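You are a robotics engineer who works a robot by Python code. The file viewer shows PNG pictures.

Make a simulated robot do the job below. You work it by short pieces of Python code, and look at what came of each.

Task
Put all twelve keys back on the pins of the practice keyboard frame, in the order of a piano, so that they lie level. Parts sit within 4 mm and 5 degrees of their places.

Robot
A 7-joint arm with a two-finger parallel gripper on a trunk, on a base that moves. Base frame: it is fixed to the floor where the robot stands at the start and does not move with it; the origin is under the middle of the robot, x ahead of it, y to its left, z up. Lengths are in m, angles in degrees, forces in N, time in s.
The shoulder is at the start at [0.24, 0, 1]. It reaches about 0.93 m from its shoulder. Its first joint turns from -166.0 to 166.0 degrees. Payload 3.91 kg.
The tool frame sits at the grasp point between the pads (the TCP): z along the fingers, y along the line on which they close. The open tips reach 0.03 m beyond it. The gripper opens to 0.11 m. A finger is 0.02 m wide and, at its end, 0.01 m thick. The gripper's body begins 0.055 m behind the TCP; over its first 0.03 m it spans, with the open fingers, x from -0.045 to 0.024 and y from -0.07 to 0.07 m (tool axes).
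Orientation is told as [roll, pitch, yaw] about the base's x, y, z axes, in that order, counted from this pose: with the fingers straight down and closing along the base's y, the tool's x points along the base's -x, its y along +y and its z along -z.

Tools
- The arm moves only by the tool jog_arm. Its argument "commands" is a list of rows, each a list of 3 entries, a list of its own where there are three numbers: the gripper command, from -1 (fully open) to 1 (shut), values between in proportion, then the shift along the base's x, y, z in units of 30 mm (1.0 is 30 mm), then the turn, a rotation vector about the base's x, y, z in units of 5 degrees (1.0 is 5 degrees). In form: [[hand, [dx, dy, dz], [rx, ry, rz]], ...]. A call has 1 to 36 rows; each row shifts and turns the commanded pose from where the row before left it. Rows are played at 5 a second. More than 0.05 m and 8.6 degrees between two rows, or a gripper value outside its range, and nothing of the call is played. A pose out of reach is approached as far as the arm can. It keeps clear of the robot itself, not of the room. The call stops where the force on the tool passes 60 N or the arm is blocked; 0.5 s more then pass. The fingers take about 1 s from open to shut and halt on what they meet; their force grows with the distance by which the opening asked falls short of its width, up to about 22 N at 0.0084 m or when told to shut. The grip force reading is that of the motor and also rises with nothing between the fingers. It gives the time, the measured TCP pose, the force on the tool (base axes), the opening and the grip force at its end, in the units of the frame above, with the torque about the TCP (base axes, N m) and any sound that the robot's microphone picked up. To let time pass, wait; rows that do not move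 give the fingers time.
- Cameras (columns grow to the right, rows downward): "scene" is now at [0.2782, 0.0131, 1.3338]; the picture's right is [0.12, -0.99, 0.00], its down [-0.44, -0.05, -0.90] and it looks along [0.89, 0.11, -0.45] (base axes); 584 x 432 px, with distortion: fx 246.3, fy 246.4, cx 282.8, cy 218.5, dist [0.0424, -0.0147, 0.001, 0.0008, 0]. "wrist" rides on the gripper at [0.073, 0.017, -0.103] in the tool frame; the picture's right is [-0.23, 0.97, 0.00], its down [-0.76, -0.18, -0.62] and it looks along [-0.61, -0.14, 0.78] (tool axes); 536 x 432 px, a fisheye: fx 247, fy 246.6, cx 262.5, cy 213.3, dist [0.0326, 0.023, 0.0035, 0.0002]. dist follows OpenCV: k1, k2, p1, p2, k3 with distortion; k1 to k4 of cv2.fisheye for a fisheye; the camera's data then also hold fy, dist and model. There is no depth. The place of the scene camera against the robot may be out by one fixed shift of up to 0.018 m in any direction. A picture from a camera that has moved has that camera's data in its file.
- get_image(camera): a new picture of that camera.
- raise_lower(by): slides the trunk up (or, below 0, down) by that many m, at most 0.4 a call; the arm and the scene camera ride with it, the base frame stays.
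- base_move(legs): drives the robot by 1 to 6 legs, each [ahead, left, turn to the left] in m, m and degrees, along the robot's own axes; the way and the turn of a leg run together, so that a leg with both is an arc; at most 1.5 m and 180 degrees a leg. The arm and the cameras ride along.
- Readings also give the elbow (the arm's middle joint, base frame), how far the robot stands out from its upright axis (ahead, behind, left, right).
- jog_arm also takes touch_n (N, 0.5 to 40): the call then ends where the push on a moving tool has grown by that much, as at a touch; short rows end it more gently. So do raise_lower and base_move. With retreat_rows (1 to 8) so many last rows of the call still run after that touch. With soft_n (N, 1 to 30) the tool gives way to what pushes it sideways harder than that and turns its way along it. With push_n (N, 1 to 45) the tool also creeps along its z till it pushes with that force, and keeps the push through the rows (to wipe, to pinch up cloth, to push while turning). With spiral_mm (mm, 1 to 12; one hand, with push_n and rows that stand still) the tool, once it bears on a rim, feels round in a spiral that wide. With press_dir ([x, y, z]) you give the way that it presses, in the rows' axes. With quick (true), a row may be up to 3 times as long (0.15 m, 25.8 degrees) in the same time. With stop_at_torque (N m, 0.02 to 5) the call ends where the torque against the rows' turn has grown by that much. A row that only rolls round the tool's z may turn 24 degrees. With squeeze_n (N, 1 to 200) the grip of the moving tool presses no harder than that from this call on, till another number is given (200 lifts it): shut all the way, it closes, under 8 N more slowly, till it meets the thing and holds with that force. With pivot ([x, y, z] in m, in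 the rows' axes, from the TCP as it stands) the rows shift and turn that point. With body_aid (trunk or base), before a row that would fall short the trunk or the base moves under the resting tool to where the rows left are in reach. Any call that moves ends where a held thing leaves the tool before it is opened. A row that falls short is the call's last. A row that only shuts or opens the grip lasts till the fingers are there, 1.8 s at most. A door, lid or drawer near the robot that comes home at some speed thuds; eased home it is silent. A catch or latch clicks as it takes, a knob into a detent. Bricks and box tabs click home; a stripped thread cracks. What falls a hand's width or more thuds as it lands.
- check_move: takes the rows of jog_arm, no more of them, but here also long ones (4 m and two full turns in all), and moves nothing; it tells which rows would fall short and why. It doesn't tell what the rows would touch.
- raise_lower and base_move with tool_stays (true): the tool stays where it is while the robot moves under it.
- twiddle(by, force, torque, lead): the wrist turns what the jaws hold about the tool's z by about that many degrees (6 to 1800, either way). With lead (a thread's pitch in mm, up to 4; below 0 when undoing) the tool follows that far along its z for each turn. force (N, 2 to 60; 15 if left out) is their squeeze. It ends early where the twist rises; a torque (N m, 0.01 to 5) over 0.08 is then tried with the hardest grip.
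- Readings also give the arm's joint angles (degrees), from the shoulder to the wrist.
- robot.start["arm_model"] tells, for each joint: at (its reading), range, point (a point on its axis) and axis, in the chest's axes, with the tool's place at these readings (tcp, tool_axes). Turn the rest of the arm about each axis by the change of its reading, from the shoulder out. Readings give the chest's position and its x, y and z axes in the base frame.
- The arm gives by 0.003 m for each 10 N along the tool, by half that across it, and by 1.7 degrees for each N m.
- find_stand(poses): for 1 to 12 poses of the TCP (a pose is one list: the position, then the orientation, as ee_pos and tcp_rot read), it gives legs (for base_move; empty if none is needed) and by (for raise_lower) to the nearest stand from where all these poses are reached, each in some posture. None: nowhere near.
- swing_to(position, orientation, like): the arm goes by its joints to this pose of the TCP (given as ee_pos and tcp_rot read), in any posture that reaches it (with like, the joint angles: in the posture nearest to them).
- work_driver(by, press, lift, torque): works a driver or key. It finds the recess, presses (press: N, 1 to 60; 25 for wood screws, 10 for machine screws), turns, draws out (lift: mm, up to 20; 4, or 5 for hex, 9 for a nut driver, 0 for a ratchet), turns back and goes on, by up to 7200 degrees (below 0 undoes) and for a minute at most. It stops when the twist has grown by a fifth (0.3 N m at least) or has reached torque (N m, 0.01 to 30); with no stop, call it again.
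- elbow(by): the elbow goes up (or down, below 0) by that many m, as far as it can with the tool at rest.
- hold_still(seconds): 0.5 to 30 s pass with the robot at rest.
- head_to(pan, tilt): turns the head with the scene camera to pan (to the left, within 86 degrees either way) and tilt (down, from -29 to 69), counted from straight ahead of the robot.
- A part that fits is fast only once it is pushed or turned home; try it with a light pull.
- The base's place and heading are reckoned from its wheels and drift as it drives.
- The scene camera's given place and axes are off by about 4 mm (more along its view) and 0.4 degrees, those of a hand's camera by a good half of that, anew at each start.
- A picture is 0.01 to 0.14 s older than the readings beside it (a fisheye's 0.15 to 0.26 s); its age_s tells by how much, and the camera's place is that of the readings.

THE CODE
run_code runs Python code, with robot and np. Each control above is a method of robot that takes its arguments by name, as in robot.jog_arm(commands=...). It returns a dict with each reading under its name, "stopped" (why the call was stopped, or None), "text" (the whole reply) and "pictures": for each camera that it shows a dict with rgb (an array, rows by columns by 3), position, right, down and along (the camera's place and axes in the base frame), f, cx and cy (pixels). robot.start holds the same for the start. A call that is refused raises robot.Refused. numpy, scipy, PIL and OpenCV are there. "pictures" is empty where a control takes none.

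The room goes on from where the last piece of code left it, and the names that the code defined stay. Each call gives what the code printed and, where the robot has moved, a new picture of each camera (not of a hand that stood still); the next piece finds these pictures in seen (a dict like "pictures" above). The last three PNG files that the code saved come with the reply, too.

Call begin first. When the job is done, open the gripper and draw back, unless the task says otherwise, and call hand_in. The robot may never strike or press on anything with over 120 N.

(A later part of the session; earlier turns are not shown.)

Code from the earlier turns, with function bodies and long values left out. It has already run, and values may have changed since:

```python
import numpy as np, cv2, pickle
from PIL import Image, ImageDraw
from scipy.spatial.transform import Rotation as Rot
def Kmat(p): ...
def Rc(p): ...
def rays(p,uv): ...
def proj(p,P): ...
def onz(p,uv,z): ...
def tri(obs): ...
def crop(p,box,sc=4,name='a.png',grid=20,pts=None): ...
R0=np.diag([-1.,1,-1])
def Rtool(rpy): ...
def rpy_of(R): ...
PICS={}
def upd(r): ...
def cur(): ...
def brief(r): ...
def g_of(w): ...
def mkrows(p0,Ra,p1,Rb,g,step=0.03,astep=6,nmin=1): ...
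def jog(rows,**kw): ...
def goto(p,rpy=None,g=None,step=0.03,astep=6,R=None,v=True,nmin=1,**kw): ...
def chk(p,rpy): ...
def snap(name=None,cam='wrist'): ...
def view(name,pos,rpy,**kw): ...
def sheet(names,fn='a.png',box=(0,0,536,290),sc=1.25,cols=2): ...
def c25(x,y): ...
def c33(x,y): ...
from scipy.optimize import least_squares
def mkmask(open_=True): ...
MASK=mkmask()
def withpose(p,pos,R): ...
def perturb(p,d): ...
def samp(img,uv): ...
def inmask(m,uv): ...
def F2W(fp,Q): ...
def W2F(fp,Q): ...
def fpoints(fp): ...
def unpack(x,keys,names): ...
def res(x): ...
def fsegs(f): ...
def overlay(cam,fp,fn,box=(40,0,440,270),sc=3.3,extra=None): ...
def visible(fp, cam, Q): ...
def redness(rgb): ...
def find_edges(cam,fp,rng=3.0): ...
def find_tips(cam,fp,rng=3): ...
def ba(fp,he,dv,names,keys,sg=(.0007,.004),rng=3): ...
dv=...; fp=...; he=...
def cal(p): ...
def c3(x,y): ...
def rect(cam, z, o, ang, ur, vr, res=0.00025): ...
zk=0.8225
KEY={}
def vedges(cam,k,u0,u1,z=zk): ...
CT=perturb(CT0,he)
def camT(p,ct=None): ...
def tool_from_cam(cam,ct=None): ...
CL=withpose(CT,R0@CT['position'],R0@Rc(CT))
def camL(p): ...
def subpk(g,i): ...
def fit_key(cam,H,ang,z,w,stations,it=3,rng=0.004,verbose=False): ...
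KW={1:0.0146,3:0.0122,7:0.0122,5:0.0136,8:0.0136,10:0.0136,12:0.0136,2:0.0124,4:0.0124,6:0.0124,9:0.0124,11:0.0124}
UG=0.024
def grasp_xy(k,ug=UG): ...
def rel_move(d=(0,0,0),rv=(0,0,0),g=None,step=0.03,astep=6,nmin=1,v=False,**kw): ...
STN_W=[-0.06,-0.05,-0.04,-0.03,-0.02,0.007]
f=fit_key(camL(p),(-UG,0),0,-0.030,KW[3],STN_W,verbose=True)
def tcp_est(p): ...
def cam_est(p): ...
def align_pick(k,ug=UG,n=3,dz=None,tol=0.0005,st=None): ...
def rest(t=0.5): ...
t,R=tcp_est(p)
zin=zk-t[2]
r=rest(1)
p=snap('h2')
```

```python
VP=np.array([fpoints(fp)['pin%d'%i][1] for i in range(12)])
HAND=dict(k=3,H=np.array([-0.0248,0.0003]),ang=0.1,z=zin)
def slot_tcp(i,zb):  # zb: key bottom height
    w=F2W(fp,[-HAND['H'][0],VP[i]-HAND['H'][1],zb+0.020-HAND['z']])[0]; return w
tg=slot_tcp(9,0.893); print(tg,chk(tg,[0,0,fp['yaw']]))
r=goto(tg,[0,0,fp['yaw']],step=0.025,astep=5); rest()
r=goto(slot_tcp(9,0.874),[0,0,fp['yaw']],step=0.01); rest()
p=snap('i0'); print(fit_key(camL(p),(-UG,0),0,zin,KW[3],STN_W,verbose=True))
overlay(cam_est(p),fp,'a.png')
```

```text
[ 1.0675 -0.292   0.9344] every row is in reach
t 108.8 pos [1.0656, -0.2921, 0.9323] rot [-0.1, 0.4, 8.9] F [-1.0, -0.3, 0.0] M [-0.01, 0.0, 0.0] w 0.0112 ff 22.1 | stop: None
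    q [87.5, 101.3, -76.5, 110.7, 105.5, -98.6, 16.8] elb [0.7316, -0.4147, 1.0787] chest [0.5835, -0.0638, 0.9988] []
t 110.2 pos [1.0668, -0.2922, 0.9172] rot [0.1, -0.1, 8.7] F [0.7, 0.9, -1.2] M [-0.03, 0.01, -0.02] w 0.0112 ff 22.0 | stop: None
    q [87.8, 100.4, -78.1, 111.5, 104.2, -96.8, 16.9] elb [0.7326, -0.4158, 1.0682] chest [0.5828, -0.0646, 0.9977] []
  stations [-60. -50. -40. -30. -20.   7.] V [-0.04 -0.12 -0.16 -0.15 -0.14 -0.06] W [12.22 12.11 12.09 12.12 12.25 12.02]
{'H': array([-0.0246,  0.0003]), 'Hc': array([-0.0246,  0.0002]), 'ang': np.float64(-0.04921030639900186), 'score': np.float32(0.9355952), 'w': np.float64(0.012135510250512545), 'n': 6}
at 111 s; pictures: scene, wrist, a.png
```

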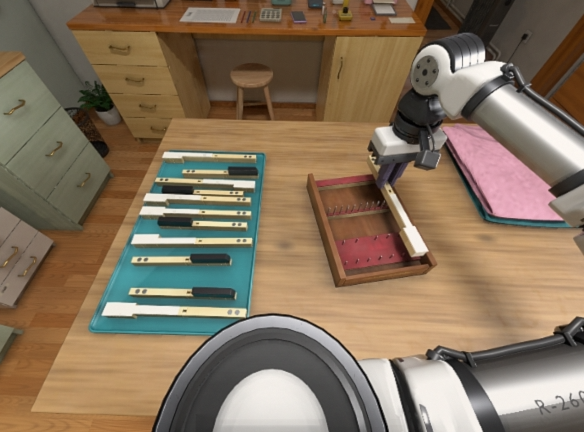

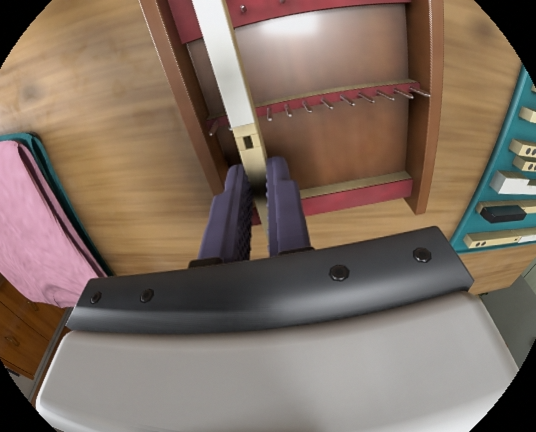

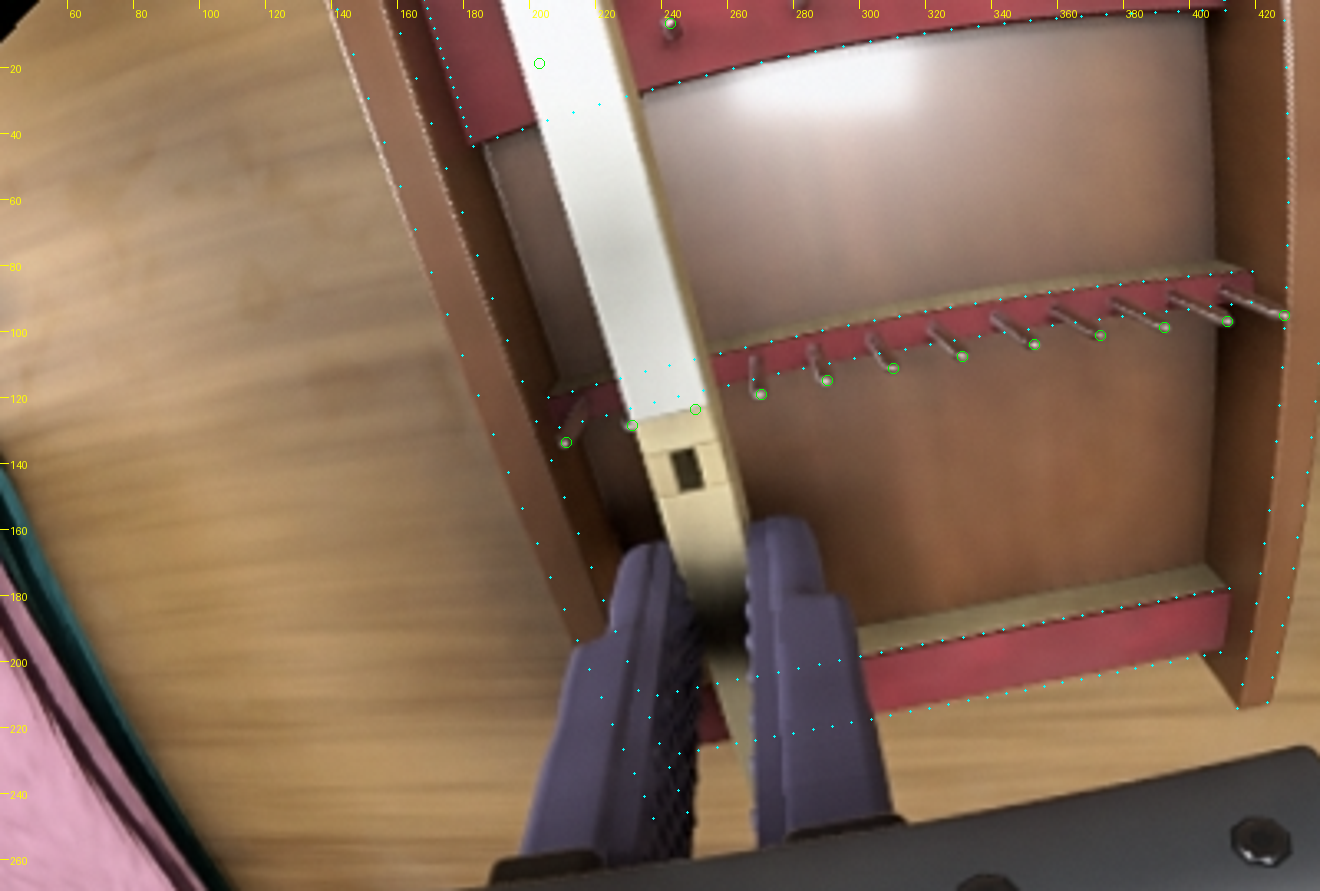

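```python
BASEMASK=mkmask(False)
cv2.fillPoly(BASEMASK,[np.array([(224,163),(242,160),(264,153),(284,152),(294,178),(301,180),(314,250),(190,268),(208,190),(218,186)])],0)
PLACED={}   # slot -> dict(du,dv,w)
WS=[0,2,4,5,7,9,11]; BS=[1,3,6,8,10]
SW={0:.0136,2:.0146,4:.0136,5:.0136,7:.0122,9:.0122,11:.0136,1:.0124,3:.0124,6:.0124,8:.0124,10:.0124}
ZT=0.857
def slot_boxes(i,du=0):
    v=VP[i];w=SW[i]/2
    if i in WS:
        c=(3-WS.index(i))*fp['wp']
        return [((-.090+du,v-w,ZT-.02),(.110+du,v+w,ZT)),((-.143+du,c-.0113,ZT-.02),(-.090+du,c+.0113,ZT))]
    return [((-.087+du,v-w,ZT-.02),(.110+du,v+w,ZT)),((-.087+du,v-w,ZT),(-.010+du,v+w,ZT+.012))]
def occl(c,Q,boxes,pad=0.0012):
    Q=np.array(Q,float).reshape(-1,3); d=c-Q; hid=np.zeros(len(Q),bool)
    d=np.where(abs(d)<1e-9,1e-9,d)
    for lo,hi in boxes:
        lo=np.array(lo)-[pad,pad,0];hi=np.array(hi)+[pad,pad,0]
        t1=(lo-Q)/d;t2=(hi-Q)/d; tn=np.minimum(t1,t2).max(1);tf=np.maximum(t1,t2).min(1)
        hid|=(tn<tf)&(tf>0.003)
    return hid
_vis0=visible
def visible(fp,cam,Q):
    c=W2F(fp,cam['position'])[0]
    bx=[b for i in PLACED for b in slot_boxes(i,PLACED[i].get('du',0))]
    return _vis0(fp,cam,Q)&~occl(c,Q,bx)
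def handmask(hand):
    m=BASEMASK.copy()
    if hand:
        w=KW[hand['k']]/2+0.0012; z=hand['z']; x0=hand['H'][0]
        for a in np.arange(-0.09,0.11,0.01):
            top=z+(0.012 if (KEY[hand['k']]['t']=='B' and a<-0.012) else 0)
            pts=proj(CL,[[x0+a+dx,hand['H'][1]+sy*w,zz] for dx in(0,.01) for sy in(-1,1) for zz in(top,z-.02)])
            cv2.fillConvexPoly(m,cv2.convexHull(np.round(pts).astype(np.int32)),0)
    return m
def locate(p,hand=None,show=None,sig=(.0007,.003)):
    global MASK
    MASK=handmask(hand); c0=cam_est(p); d=np.zeros(6); S=fsegs(fp); D=fpoints(fp)
    for rng in (3.5,2.5,2):
        cam=perturb(c0,d); E=find_edges(cam,fp,rng); Tp=find_tips(cam,fp,rng)
        QE=F2W(fp,[np.array(S[k][0])*(1-t)+np.array(S[k][1])*t for k,t,_,_ in E]) if E else None
        QT=F2W(fp,[D[k] for k,_ in Tp]) if Tp else None
        def res(d):
            cam=perturb(c0,d); r=[d/np.array([sig[0]]*3+[sig[1]]*3)]
            if E: r.append(((proj(cam,QE)-np.array([e[2] for e in E]))*np.array([e[3] for e in E])).sum(1)/0.8)
            if Tp: r.append((proj(cam,QT)-np.array([u for _,u in Tp])).ravel()/0.35)
            return np.concatenate(r)
        sol=least_squares(res,d,x_scale=.001,loss='soft_l1'); d=sol.x
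    cam=perturb(c0,d)
    if show:
        im=overlay(cam,fp,None); dr=ImageDraw.Draw(im)
        for u in [e[2] for e in E]+[u for _,u in Tp]:
            x,y=(u-np.array([40,0])+.5)*3.3; dr.line([x-3,y,x+3,y],fill=(255,255,0));dr.line([x,y-3,x,y+3],fill=(255,255,0))
        im.save(show)
    tres={k:np.round(W2F(fp,onz(cam,u,D[k][2]))[0][:2]*1000-np.array(D[k][:2])*1000,2).tolist() for k,u in Tp}
    return cam,dict(nE=len(E),nT=len(Tp),d=(d*1000).round(1),tres=tres)
def key_in_frame(cam,hand):
    t,R=tool_from_cam(cam); RL=R@R0
    a=np.radians(hand['ang']); e=np.array([np.cos(a),np.sin(a),0])
    hb=t+RL@np.r_[hand['H'],hand['z']-0.020]
    Q=W2F(fp,[hb,hb-0.1175*RL@e,hb+0.1*RL@e])
    rpy=rpy_of(R)
    return dict(hole=Q[0],front=Q[1],back=Q[2],yaw=np.degrees(np.arctan2(*(Q[2]-Q[1])[1::-1])),roll=rpy[0],pitch=rpy[1],R=R,t=t)
def fmove(du=0,dv=0,dz=0,rv=(0,0,0),**kw):
    a=np.radians(fp['yaw']); Rz=np.array([[np.cos(a),-np.sin(a),0],[np.sin(a),np.cos(a),0],[0,0,1]])
    return rel_move(Rz@[du,dv,dz],Rz@np.array(rv,float),**kw)
def status(i,show=None,name='last'):
    rest(); p=snap(name); cam,info=locate(p,HAND,show); s=key_in_frame(cam,HAND)
    s['dv']=s['hole'][1]-VP[i]; s['cam']=cam; s['p']=p; s['info']=info
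    print('slot',i,'hole du %.2f dv %.2f zb %.4f | front dv %.2f yaw %.2f roll %.2f pitch %.2f | nE %d nT %d'%(s['hole'][0]*1e3,s['dv']*1e3,s['hole'][2],(s['front'][1]-VP[i])*1e3,s['yaw'],s['roll'],s['pitch'],info['nE'],info['nT']),info['d'])
    return s
def correct(s,zb):
    rv=np.array([-s['roll'],-s['pitch'],-s['yaw']]); 
    arm=np.r_[HAND['H'],HAND['z']-0.02]; shift=np.cross(np.radians(rv),arm)
    d=np.array([-s['hole'][0],-s['dv'],zb-s['hole'][2]])-shift
    return fmove(*d,rv=rv,nmin=2,step=0.006)
HAND['ang']=0.05
s=status(9,'a.png'); print(s['info'])
for it in range(3):
    correct(s,0.868); s=status(9,'b.png')
print(s['info'])
```

```text
slot 9 hole du -0.89 dv 0.49 zb 0.8759 | front dv 0.65 yaw -0.08 roll 0.08 pitch -0.30 | nE 60 nT 11 [ 0.1 -0.8 -0.2 -4.7  0.   1.5]
{'nE': 60, 'nT': 11, 'd': array([ 0.1, -0.8, -0.2, -4.7,  0. ,  1.5]), 'tres': {'pin0': [0.04, 0.22], 'pin1': [0.04, 0.21], 'pin2': [0.06, 0.36], 'pin3': [-0.07, 0.35], 'pin4': [0.06, 0.21], 'pin5': [-0.09, 0.09], 'pin6': [-0.01, -0.18], 'pin7': [-0.01, -0.17], 'pin8': [-0.07, -0.41], 'pin11': [0.08, -0.36], 'b3': [-0.13, -0.13]}}
slot 9 hole du 0.56 dv 0.32 zb 0.8682 | front dv 0.49 yaw -0.08 roll 0.10 pitch -0.35 | nE 57 nT 10 [-0.1 -0.3 -0.5 -5.3 -0.4  2.2]
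slot 9 hole du 0.45 dv 0.29 zb 0.8685 | front dv 0.43 yaw -0.07 roll 0.14 pitch 0.19 | nE 59 nT 10 [-0.1 -0.8 -1.4 -3.3 -0.   1.9]
slot 9 hole du -0.20 dv -0.10 zb 0.8674 | front dv -0.51 yaw 0.20 roll 0.04 pitch 0.19 | nE 59 nT 10 [ 0.1 -0.4 -1.1 -1.9  0.2  2. ]
{'nE': 59, 'nT': 10, 'd': array([ 0.1, -0.4, -1.1, -1.9,  0.2,  2. ]), 'tres': {'pin0': [-0.1, 0.02], 'pin1': [0.06, 0.32], 'pin2': [0.07, 0.43], 'pin3': [-0.08, 0.13], 'pin4': [0.06, 0.23], 'pin5': [-0.08, 0.1], 'pin6': [0.02, -0.05], 'pin7': [-0.1, -0.65], 'pin8': [-0.11, -0.65], 'pin11': [-0.16, -0.72]}}
at 115 s; pictures: scene, wrist, a.png, b.png
```

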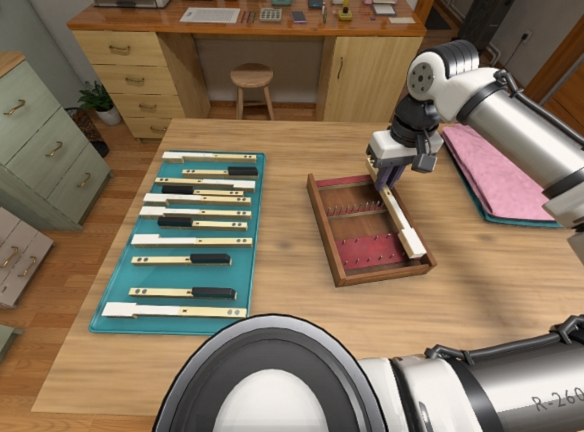

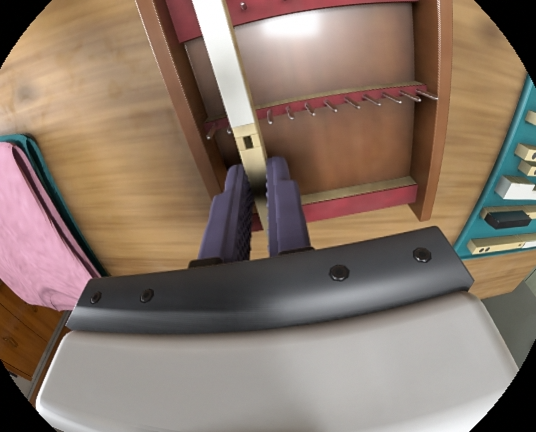

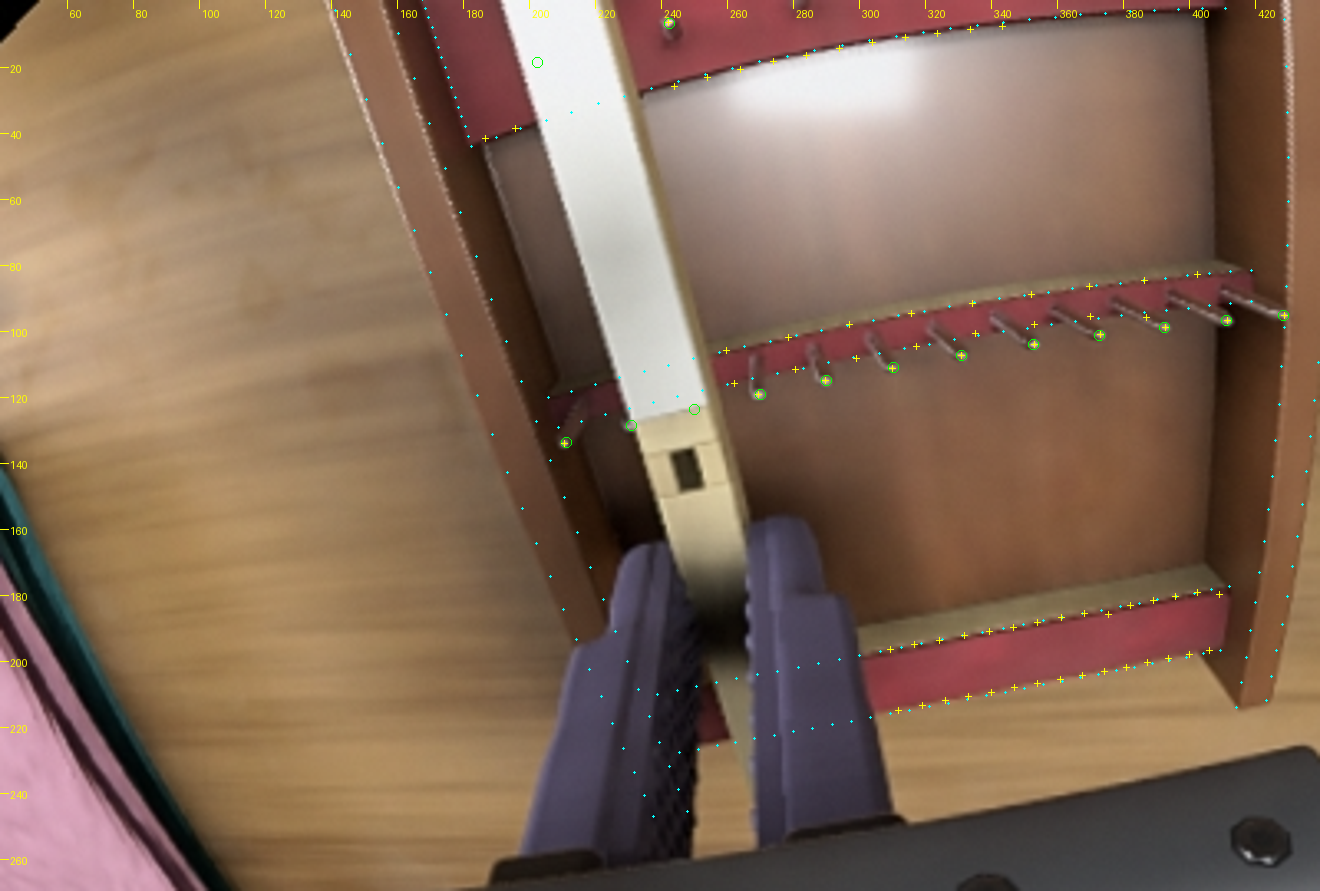

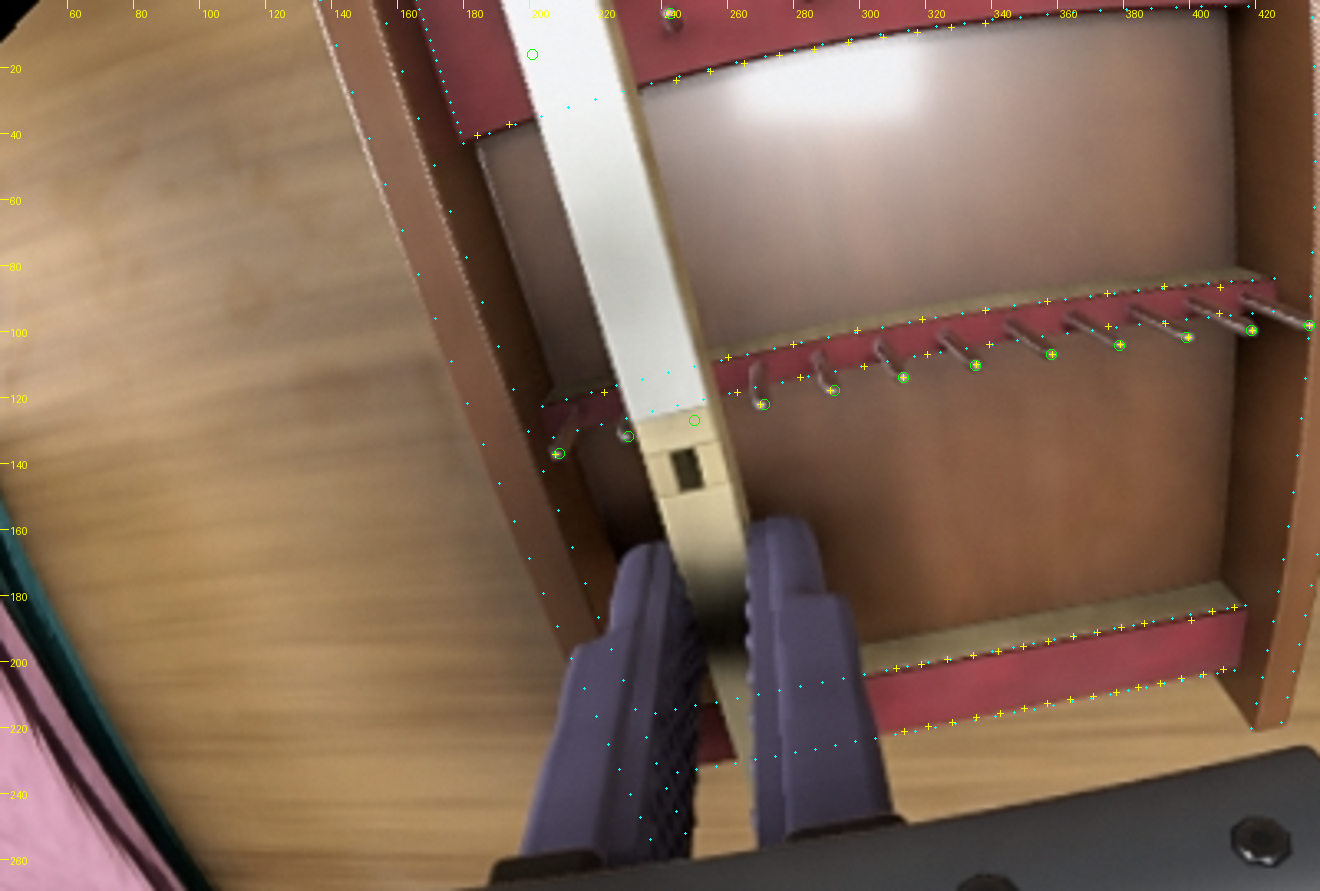

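```python
def pinplane(cam,u=0.0,vr=(-0.09,0.09),zr=(0.832,0.870),res=0.000135,marks=True):
    v=np.arange(vr[1],vr[0],-res); z=np.arange(zr[1],zr[0],-res); V,Z=np.meshgrid(v,z)
    uv=proj(cam,F2W(fp,np.c_[np.full(V.size,u),V.ravel(),Z.ravel()])).reshape(*V.shape,2).astype(np.float32)
    im=Image.fromarray(cv2.remap(cam['rgb'],uv[...,0],uv[...,1],cv2.INTER_CUBIC))
    if marks:
        d=ImageDraw.Draw(im)
        for vv in VP:
            x=(vr[1]-vv)/res
            for zz in (0.869,0.8625,0.85,0.837): y=(zr[1]-zz)/res; d.line([x,y-3,x,y+3],fill=(0,255,0))
    return np.array(im)
PICS['i1']=s['p']
L=[pinplane(s['cam'])]+[pinplane(perturb(PICS[n],he+dv[n])) for n in ['f10','f9','f0']]
Image.fromarray(np.vstack(L)).save('a.png')
```

```text
at 115 s; pictures: a.png
```

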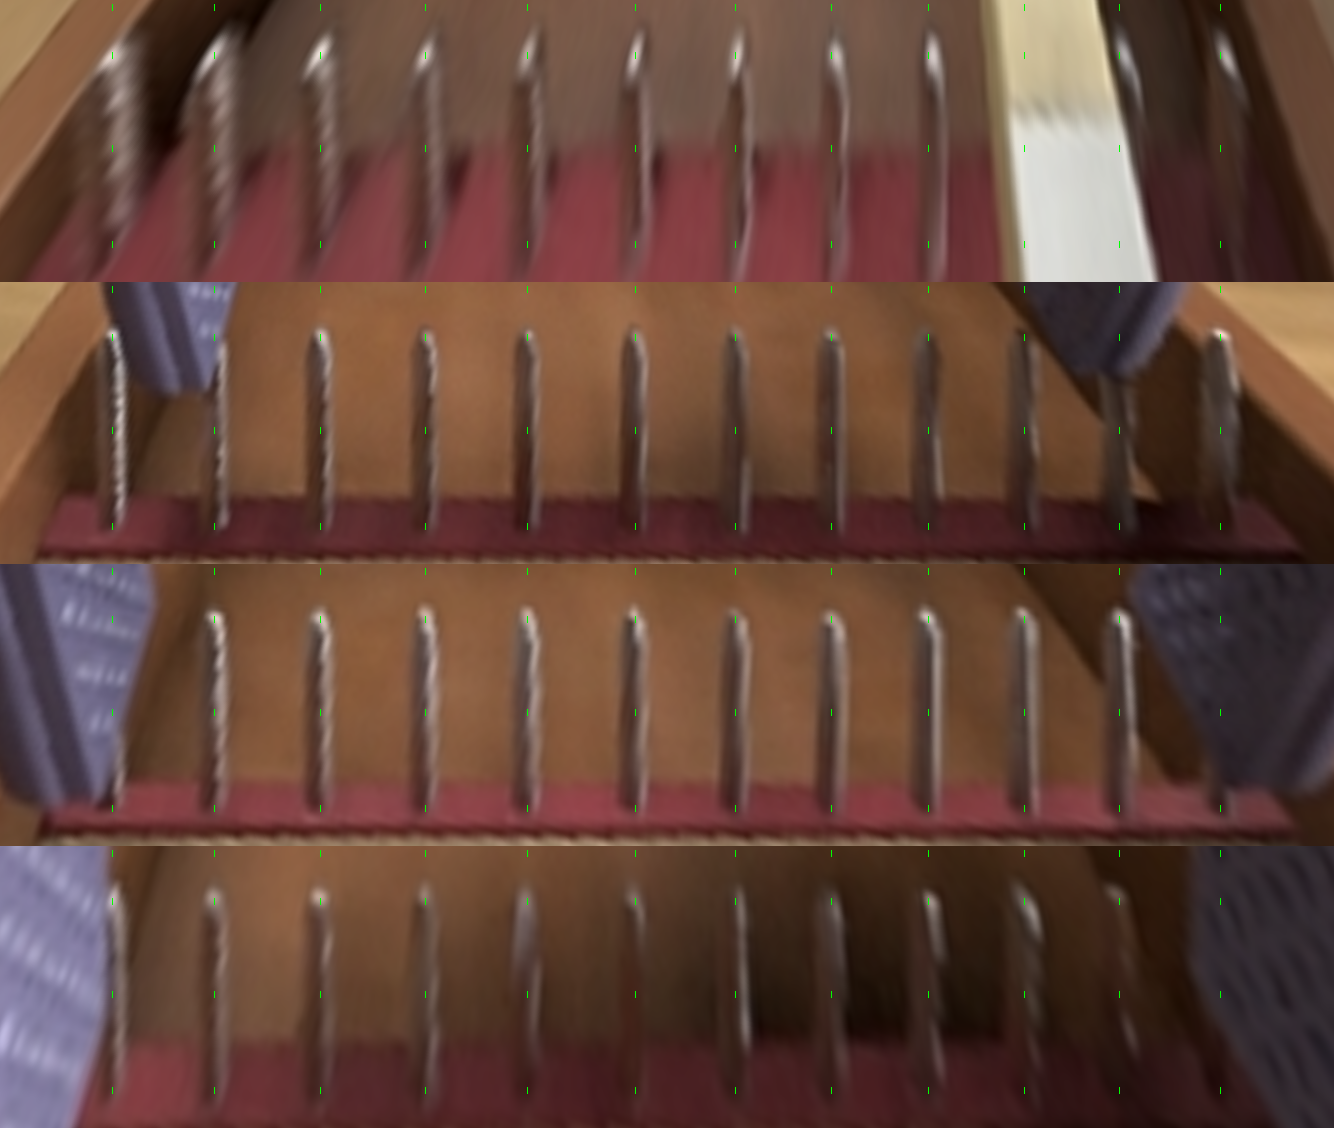

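```python
def locate(p,hand=None,show=None,sig=(.0008,.003),near=None):
    global MASK
    MASK=handmask(hand); c0=cam_est(p); d=np.zeros(6); S=fsegs(fp); D=fpoints(fp)
    for rng in (3.5,2.5,2.5):
        cam=perturb(c0,d); E=find_edges(cam,fp,rng); Tp=find_tips(cam,fp,rng)
        QE=F2W(fp,[np.array(S[k][0])*(1-t)+np.array(S[k][1])*t for k,t,_,_ in E]) if E else None
        QT=F2W(fp,[D[k] for k,_ in Tp]) if Tp else None
        sT=np.array([0.25+(0 if near is None else abs(D[k][1]-VP[near])*4) for k,_ in Tp])[:,None]
        def res(d):
            cam=perturb(c0,d); r=[d/np.array([sig[0]]*3+[sig[1]]*3)]
            if E: r.append(((proj(cam,QE)-np.array([e[2] for e in E]))*np.array([e[3] for e in E])).sum(1)/2.0)
            if Tp: r.append(((proj(cam,QT)-np.array([u for _,u in Tp]))/sT).ravel())
            return np.concatenate(r)
        sol=least_squares(res,d,x_scale=.001,loss='soft_l1',f_scale=1.5); d=sol.x
    cam=perturb(c0,d)
    if show:
        im=overlay(cam,fp,None); dr=ImageDraw.Draw(im)
        for u in [e[2] for e in E]+[u for _,u in Tp]:
            x,y=(u-np.array([40,0])+.5)*3.3; dr.line([x-3,y,x+3,y],fill=(255,255,0));dr.line([x,y-3,x,y+3],fill=(255,255,0))
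        im.save(show)
    tres={k:np.round(W2F(fp,onz(cam,u,D[k][2]))[0][:2]*1000-np.array(D[k][:2])*1000,2).tolist() for k,u in Tp}
    return cam,dict(nE=len(E),nT=len(Tp),d=(d*1000).round(1),tres=tres)
def status(i,show=None,name='last',p=None):
    if p is None: rest(); p=snap(name)
    cam,info=locate(p,HAND,show,near=i); s=key_in_frame(cam,HAND)
    s['dv']=s['hole'][1]-VP[i]; s['cam']=cam; s['p']=p; s['info']=info
    print('slot',i,'hole du %.2f dv %.2f zb %.4f | front dv %.2f yaw %.2f roll %.2f pitch %.2f | nE %d nT %d'%(s['hole'][0]*1e3,s['dv']*1e3,s['hole'][2],(s['front'][1]-VP[i])*1e3,s['yaw'],s['roll'],s['pitch'],info['nE'],info['nT']),info['d'])
    return s
def correct(s,zb,rot=True):
    rv=np.array([-s['roll'],-s['pitch'],-s['yaw']])
    rv=np.where(abs(rv)>np.array([0.35,0.4,0.15]),rv,0) if rot else np.zeros(3)
    arm=np.r_[HAND['H'],HAND['z']-0.02]; shift=np.cross(np.radians(rv),arm)
    d=np.array([-s['hole'][0],-s['dv'],zb-s['hole'][2]])-shift
    return fmove(*d,rv=rv,nmin=2,step=0.006)
s=status(9,p=PICS['i1']); print(s['info']['tres'])
for it in range(4):
    correct(s,0.8665); s=status(9)
    if abs(s['dv'])<0.0002 and abs(s['yaw'])<0.2 and abs(s['hole'][0])<0.0008: break
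print(s['info']['tres'])
Image.fromarray(pinplane(s['cam'])).save('a.png')
```

```text
slot 9 hole du 0.14 dv 0.29 zb 0.8665 | front dv -0.28 yaw 0.28 roll 0.06 pitch 0.26 | nE 59 nT 10 [ 0.5 -0.5 -0.3 -0.8  1.   1. ]
{'pin0': [-0.09, -0.24], 'pin1': [-0.05, 0.23], 'pin2': [0.1, 0.36], 'pin3': [-0.04, 0.21], 'pin4': [0.11, 0.32], 'pin5': [-0.01, 0.31], 'pin6': [-0.02, 0.19], 'pin7': [0.01, -0.3], 'pin8': [0.0, -0.31], 'pin11': [-0.07, -0.04]}
slot 9 hole du -0.05 dv -0.75 zb 0.8665 | front dv -1.22 yaw 0.23 roll 0.01 pitch 0.25 | nE 58 nT 10 [-0.3 -0.5 -0.5  0.2  0.8  1.2]
slot 9 hole du 0.17 dv 0.48 zb 0.8673 | front dv 0.99 yaw -0.25 roll -0.00 pitch 0.29 | nE 56 nT 10 [-0.4 -1.2 -0.4 -0.   0.1  1.7]
slot 9 hole du -0.81 dv -0.40 zb 0.8658 | front dv 0.11 yaw -0.25 roll -0.03 pitch 0.28 | nE 60 nT 10 [-0.5 -1.  -0.7  0.4  1.1  0.4]
slot 9 hole du 0.24 dv 0.26 zb 0.8668 | front dv -0.20 yaw 0.22 roll -0.07 pitch 0.25 | nE 58 nT 10 [-0.3 -0.8  0.9 -1.  -0.8  0.4]
{'pin0': [-0.06, 0.1], 'pin1': [-0.04, 0.24], 'pin2': [-0.04, 0.09], 'pin3': [0.12, 0.35], 'pin4': [-0.01, 0.21], 'pin5': [0.02, 0.32], 'pin6': [-0.02, 0.07], 'pin7': [-0.04, -0.05], 'pin8': [0.07, -0.2], 'pin11': [-0.06, -0.19]}
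at 119 s; pictures: scene, wrist, a.png
```

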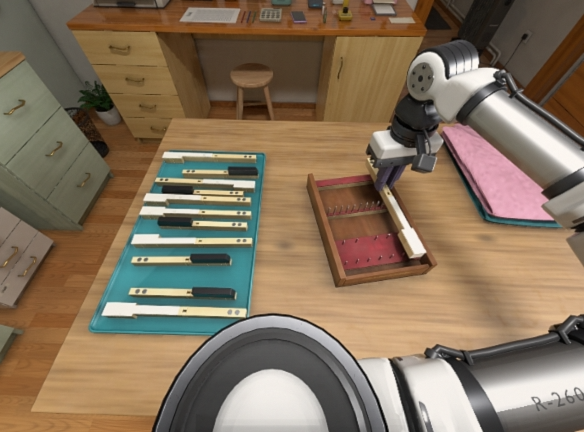

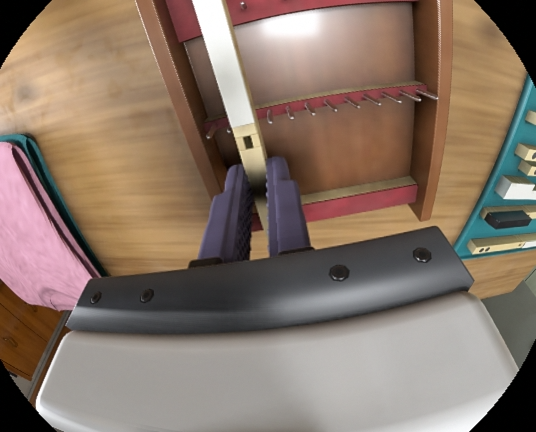

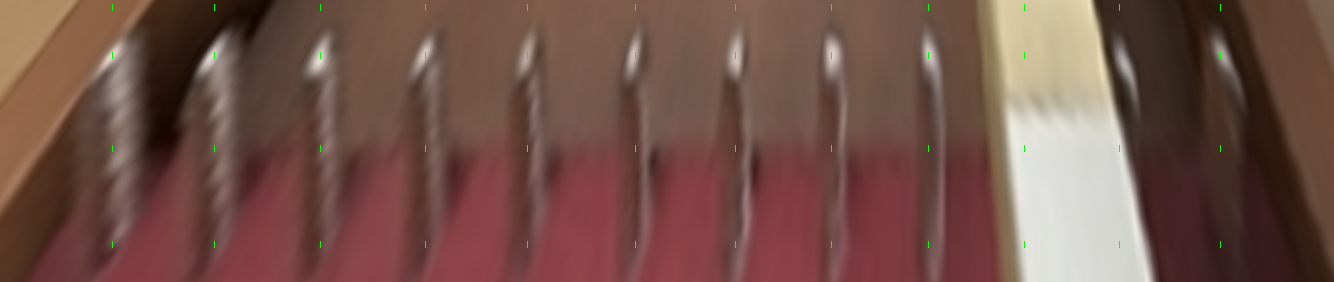

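```python
r=fmove(-0.0002,-0.0003,-0.0145,step=0.001,touch_n=2.5,v=True)
s=status(9,'a.png'); print(fit_key(camL(s['p']),(-UG,0),0,HAND['z'],KW[3],STN_W)); r=rest(1); brief(r)
```

```text
t 122.5 pos [1.0694, -0.2924, 0.8934] rot [0.0, 0.3, 9.0] F [0.0, 0.2, -1.1] M [-0.01, 0.03, -0.02] w 0.0112 ff 21.9 | stop: None
    q [87.4, 98.8, -80.9, 112.3, 101.7, -95.3, 17.0] elb [0.7312, -0.416, 1.0598] chest [0.5831, -0.0633, 0.9993] []
slot 9 hole du 0.72 dv 0.06 zb 0.8516 | front dv -0.45 yaw 0.25 roll 0.10 pitch 0.34 | nE 54 nT 11 [-0.4 -0.6 -0.4  0.3  1.3  1.1]
{'H': array([-0.0246,  0.0003]), 'Hc': array([-0.0246,  0.0002]), 'ang': np.float64(-0.07187241150881414), 'score': np.float32(0.93484914), 'w': np.float64(0.012135274874688856), 'n': 6}
t 124.0 pos [1.0693, -0.2924, 0.8934] rot [0.0, 0.3, 9.0] F [0.4, -0.5, 0.1] M [0.02, 0.0, 0.0] w 0.0112 ff 22.0 | stop: None
    q [87.4, 98.8, -80.9, 112.3, 101.7, -95.3, 17.0] elb [0.7312, -0.416, 1.0598] chest [0.583, -0.0633, 0.9993] []
at 124 s; pictures: scene, wrist, a.png
```

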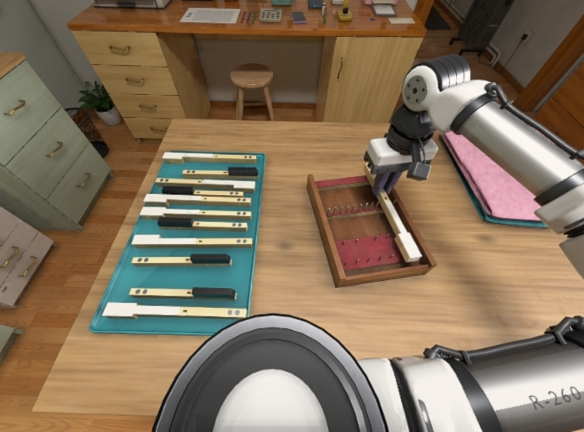

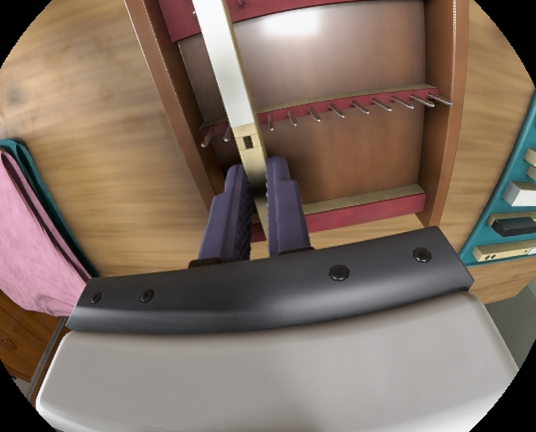

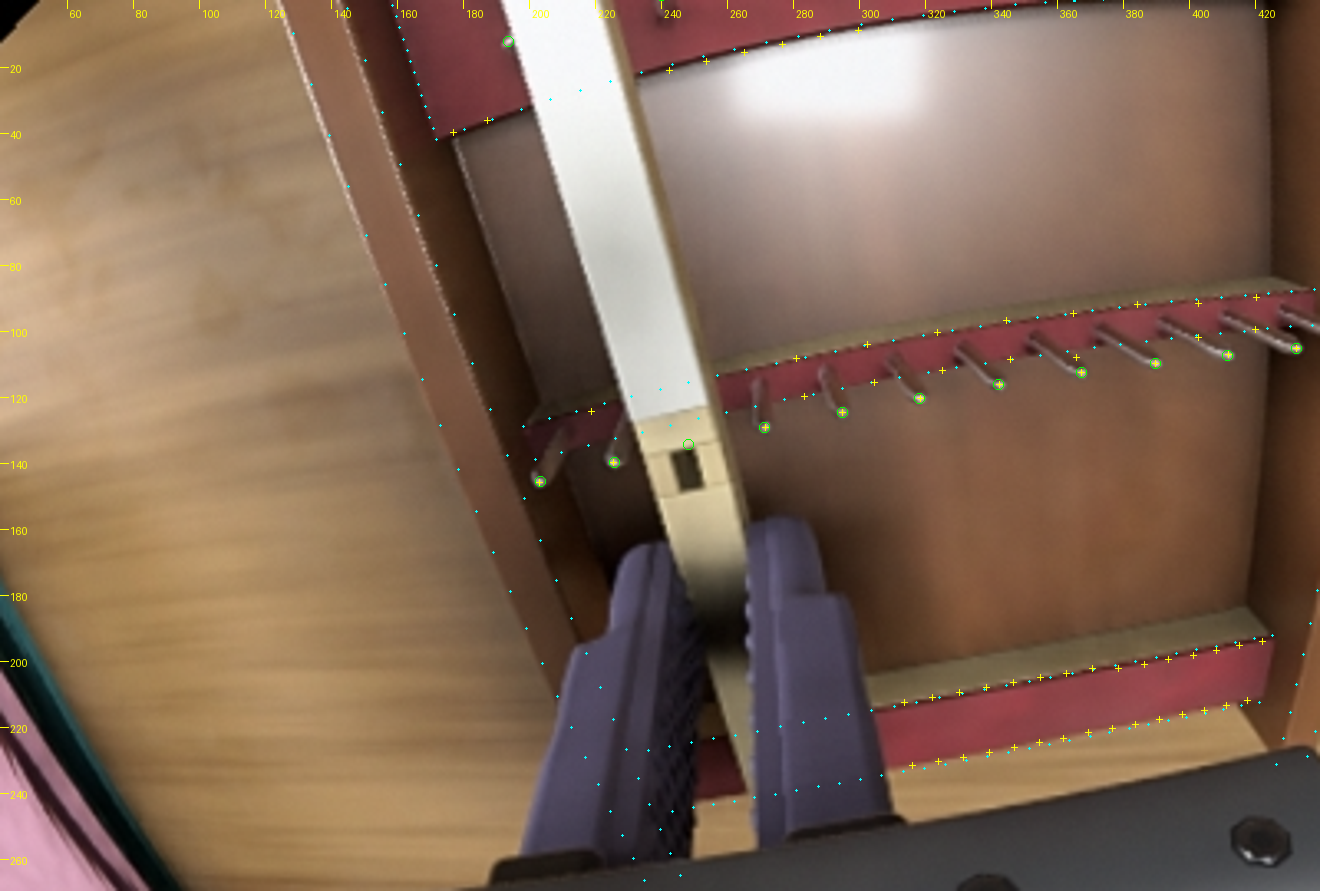

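```python
r=fmove(-0.0005,0.0001,-0.011,step=0.001,touch_n=2.5,v=True)
s=status(9,'a.png'); print(fit_key(camL(s['p']),(-UG,0),0,HAND['z'],KW[3],STN_W,verbose=True)); r=rest(1); brief(r)
sc=snap('sc','scene'); crop(sc,(300,150,450,300),7,'b.png')
```

```text
t 126.7 pos [1.0688, -0.2922, 0.881] rot [0.0, 0.3, 9.0] F [-0.2, -0.5, -0.5] M [0.01, 0.02, -0.02] w 0.0112 ff 22.2 | stop: None
    q [87.5, 97.9, -81.8, 112.8, 100.5, -94.7, 17.2] elb [0.7326, -0.4184, 1.0496] chest [0.583, -0.0633, 0.9993] []
slot 9 hole du 0.77 dv 0.21 zb 0.8405 | front dv -0.28 yaw 0.24 roll 0.12 pitch 0.43 | nE 38 nT 11 [ 0.4 -0.5 -0.2  2.7  0.7  1.5]
  stations [-60. -50. -40. -30. -20.   7.] V [ 0.02 -0.06 -0.08 -0.08 -0.11  0.  ] W [12.21 12.1  12.11 12.14 12.24 12.08]
{'H': array([-0.0246,  0.0003]), 'Hc': array([-0.0246,  0.0003]), 'ang': np.float64(-0.07359458216384636), 'score': np.float32(0.8804108), 'w': np.float64(0.012145009706411247), 'n': 6}
t 128.2 pos [1.069, -0.2922, 0.8811] rot [0.0, 0.3, 9.0] F [0.2, 0.3, -0.3] M [0.02, -0.01, 0.02] w 0.0112 ff 21.8 | stop: None
    q [87.5, 97.9, -81.8, 112.8, 100.5, -94.7, 17.2] elb [0.7326, -0.4184, 1.0496] chest [0.583, -0.0633, 0.9993] []
at 128 s; pictures: scene, wrist, a.png, b.png
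```

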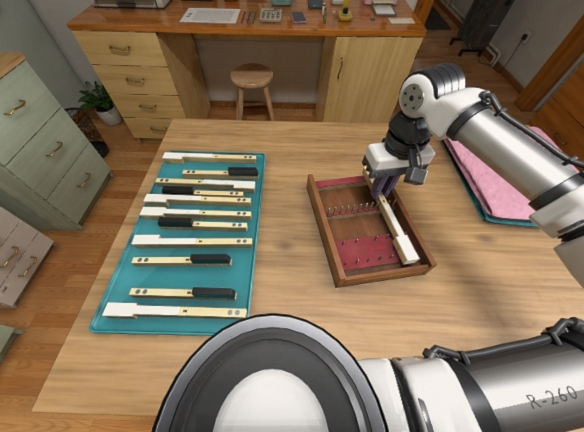

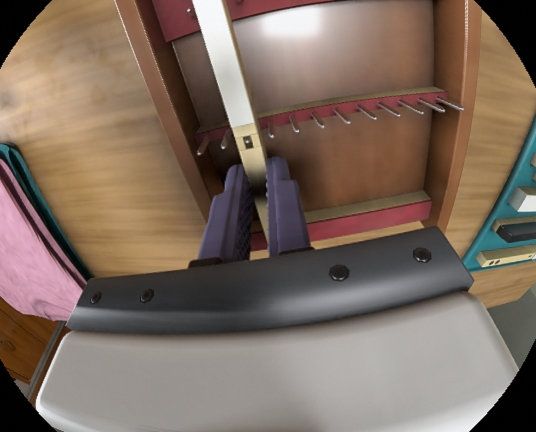

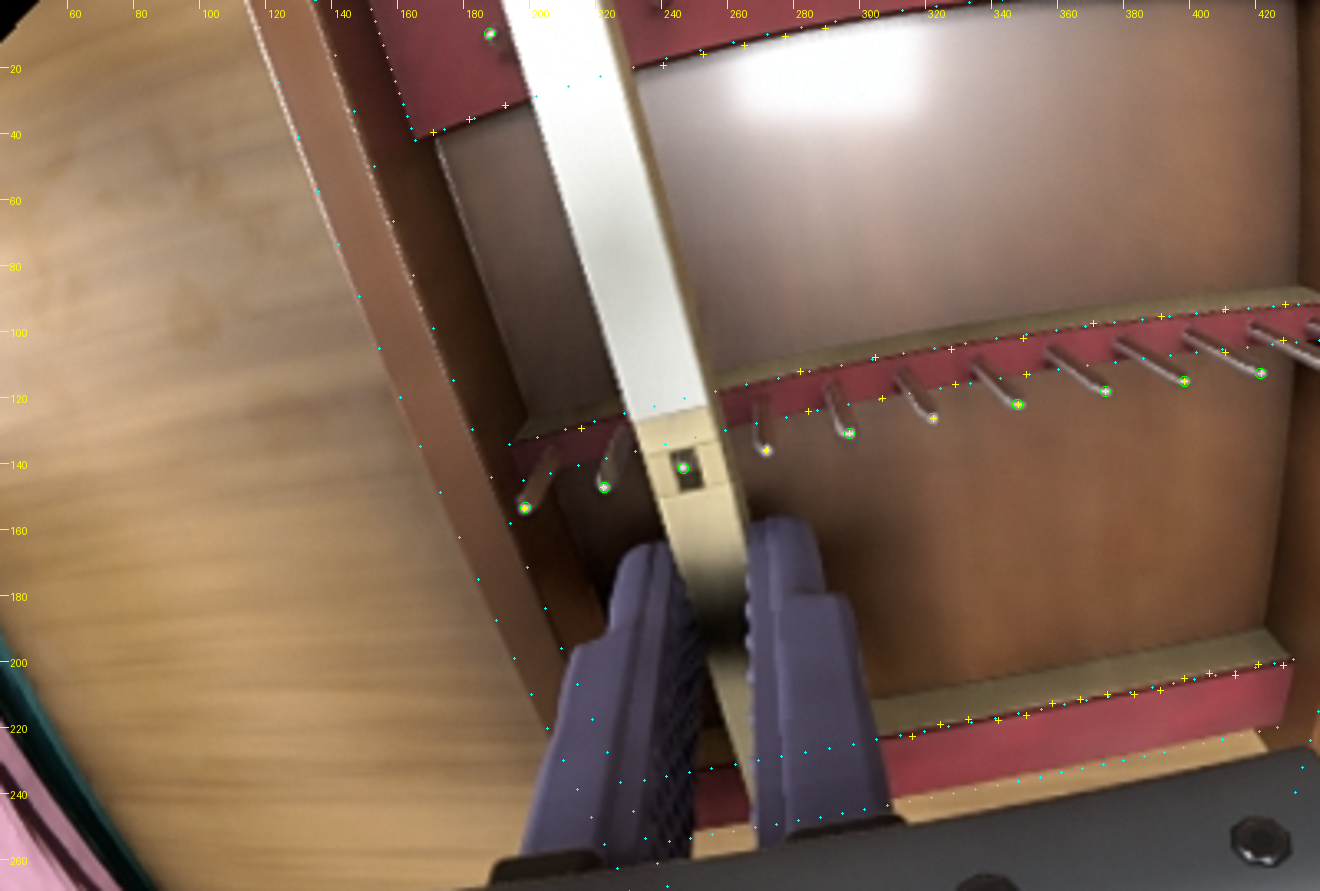

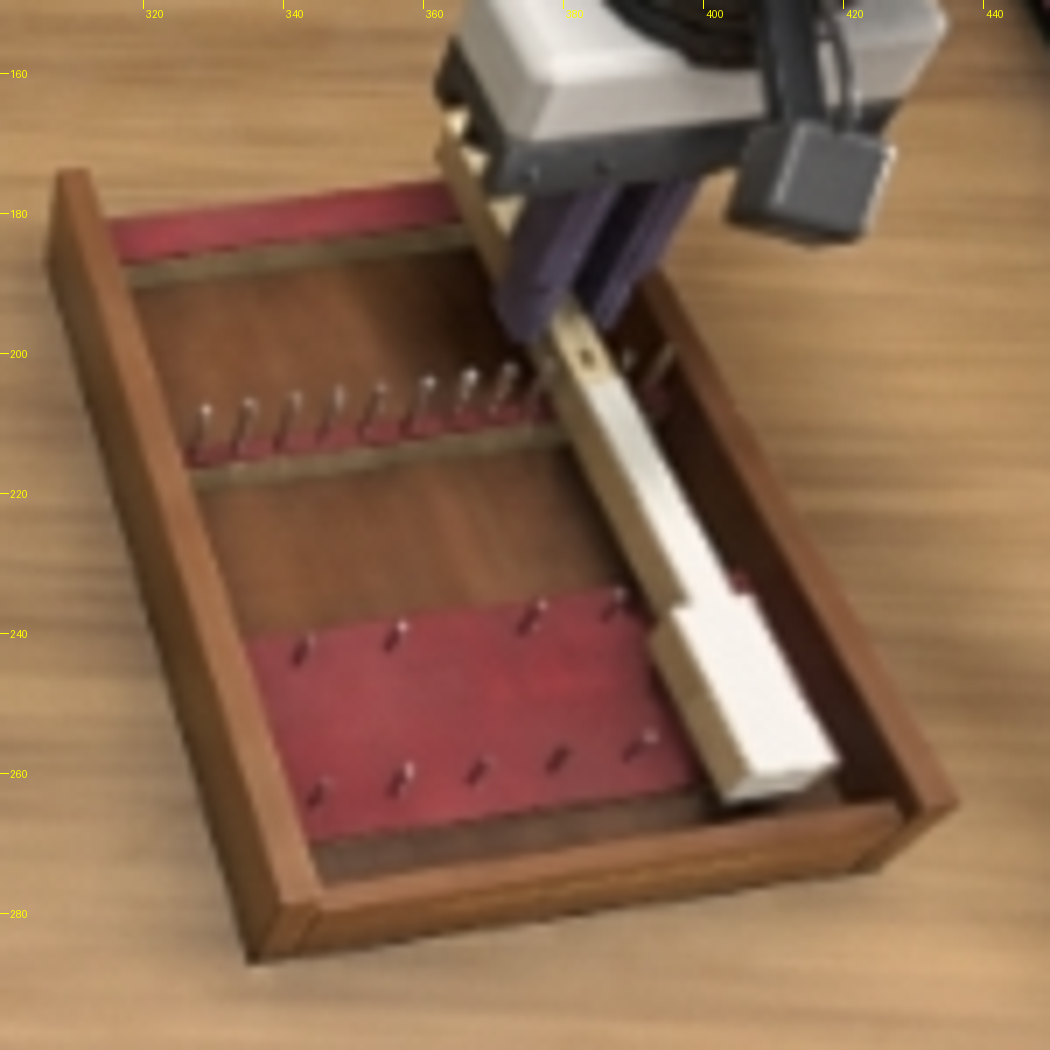

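```python
r=fmove(-0.0003,0,-0.006,step=0.0005,touch_n=2.0,v=True)
s=status(9); print(fit_key(camL(s['p']),(-UG,0),0,HAND['z'],KW[3],STN_W))
r=rel_move(g=g_of(KW[3]+0.004),nmin=3,v=True); rest()
r=rel_move((0,0,0.03),step=0.005,v=True); rest()
PLACED[9]=dict(k=3,du=0); HAND0=HAND; HAND=None
p=snap('p9'); cam,info=locate(p,None,'a.png'); print(info)
```

```text
t 130.9 pos [1.069, -0.2913, 0.8754] rot [0.0, 0.3, 9.0] F [0.2, 0.2, -0.4] M [0.0, -0.05, -0.01] w 0.0112 ff 21.9 | stop: None
    q [87.5, 97.4, -82.4, 113.0, 99.8, -94.3, 17.3] elb [0.7313, -0.4171, 1.0525] chest [0.583, -0.0633, 0.9993] []
slot 9 hole du 0.88 dv 0.37 zb 0.8345 | front dv -0.26 yaw 0.31 roll 0.01 pitch 0.47 | nE 39 nT 11 [ 0.2 -0.3  0.6  1.9  0.1 -0.7]
{'H': array([-0.0246,  0.0005]), 'Hc': array([-0.0246,  0.0003]), 'ang': np.float64(-0.07652050685280157), 'score': np.float32(0.8205048), 'w': np.float64(0.012139547291704278), 'n': 6}
t 132.7 pos [1.069, -0.2913, 0.8753] rot [0.0, 0.3, 9.0] F [-0.2, -0.3, -0.4] M [-0.01, -0.04, 0.01] w 0.016 ff 0.0 | stop: None
    q [87.5, 97.4, -82.4, 113.0, 99.8, -94.3, 17.3] elb [0.7313, -0.4171, 1.0525] chest [0.583, -0.0633, 0.9993] []
t 134.6 pos [1.0682, -0.2921, 0.9054] rot [0.0, 0.3, 9.0] F [-0.7, -0.6, -0.1] M [-0.01, 0.03, -0.02] w 0.016 ff 0.0 | stop: None
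    q [87.4, 99.6, -79.7, 111.8, 102.8, -96.2, 16.9] elb [0.7307, -0.4139, 1.0669] chest [0.581, -0.064, 0.9995] []
{'nE': 58, 'nT': 13, 'd': array([-0.5, -0.1, -0. ,  0.6,  1.1,  1.5]), 'tres': {'pin0': [-0.29, -1.59], 'pin1': [0.08, 0.03], 'pin2': [-0.04, 0.18], 'pin3': [-0.05, 0.05], 'pin4': [0.07, 0.06], 'pin5': [0.13, 0.42], 'pin6': [-0.03, 0.2], 'pin7': [0.05, -0.05], 'pin8': [0.14, -0.19], 'pin9': [-0.2, 0.01], 'pin10': [-0.21, -0.49], 'pin11': [0.04, -0.06], 'b4': [0.07, 0.07]}}
at 135 s; pictures: scene, wrist, a.png
```

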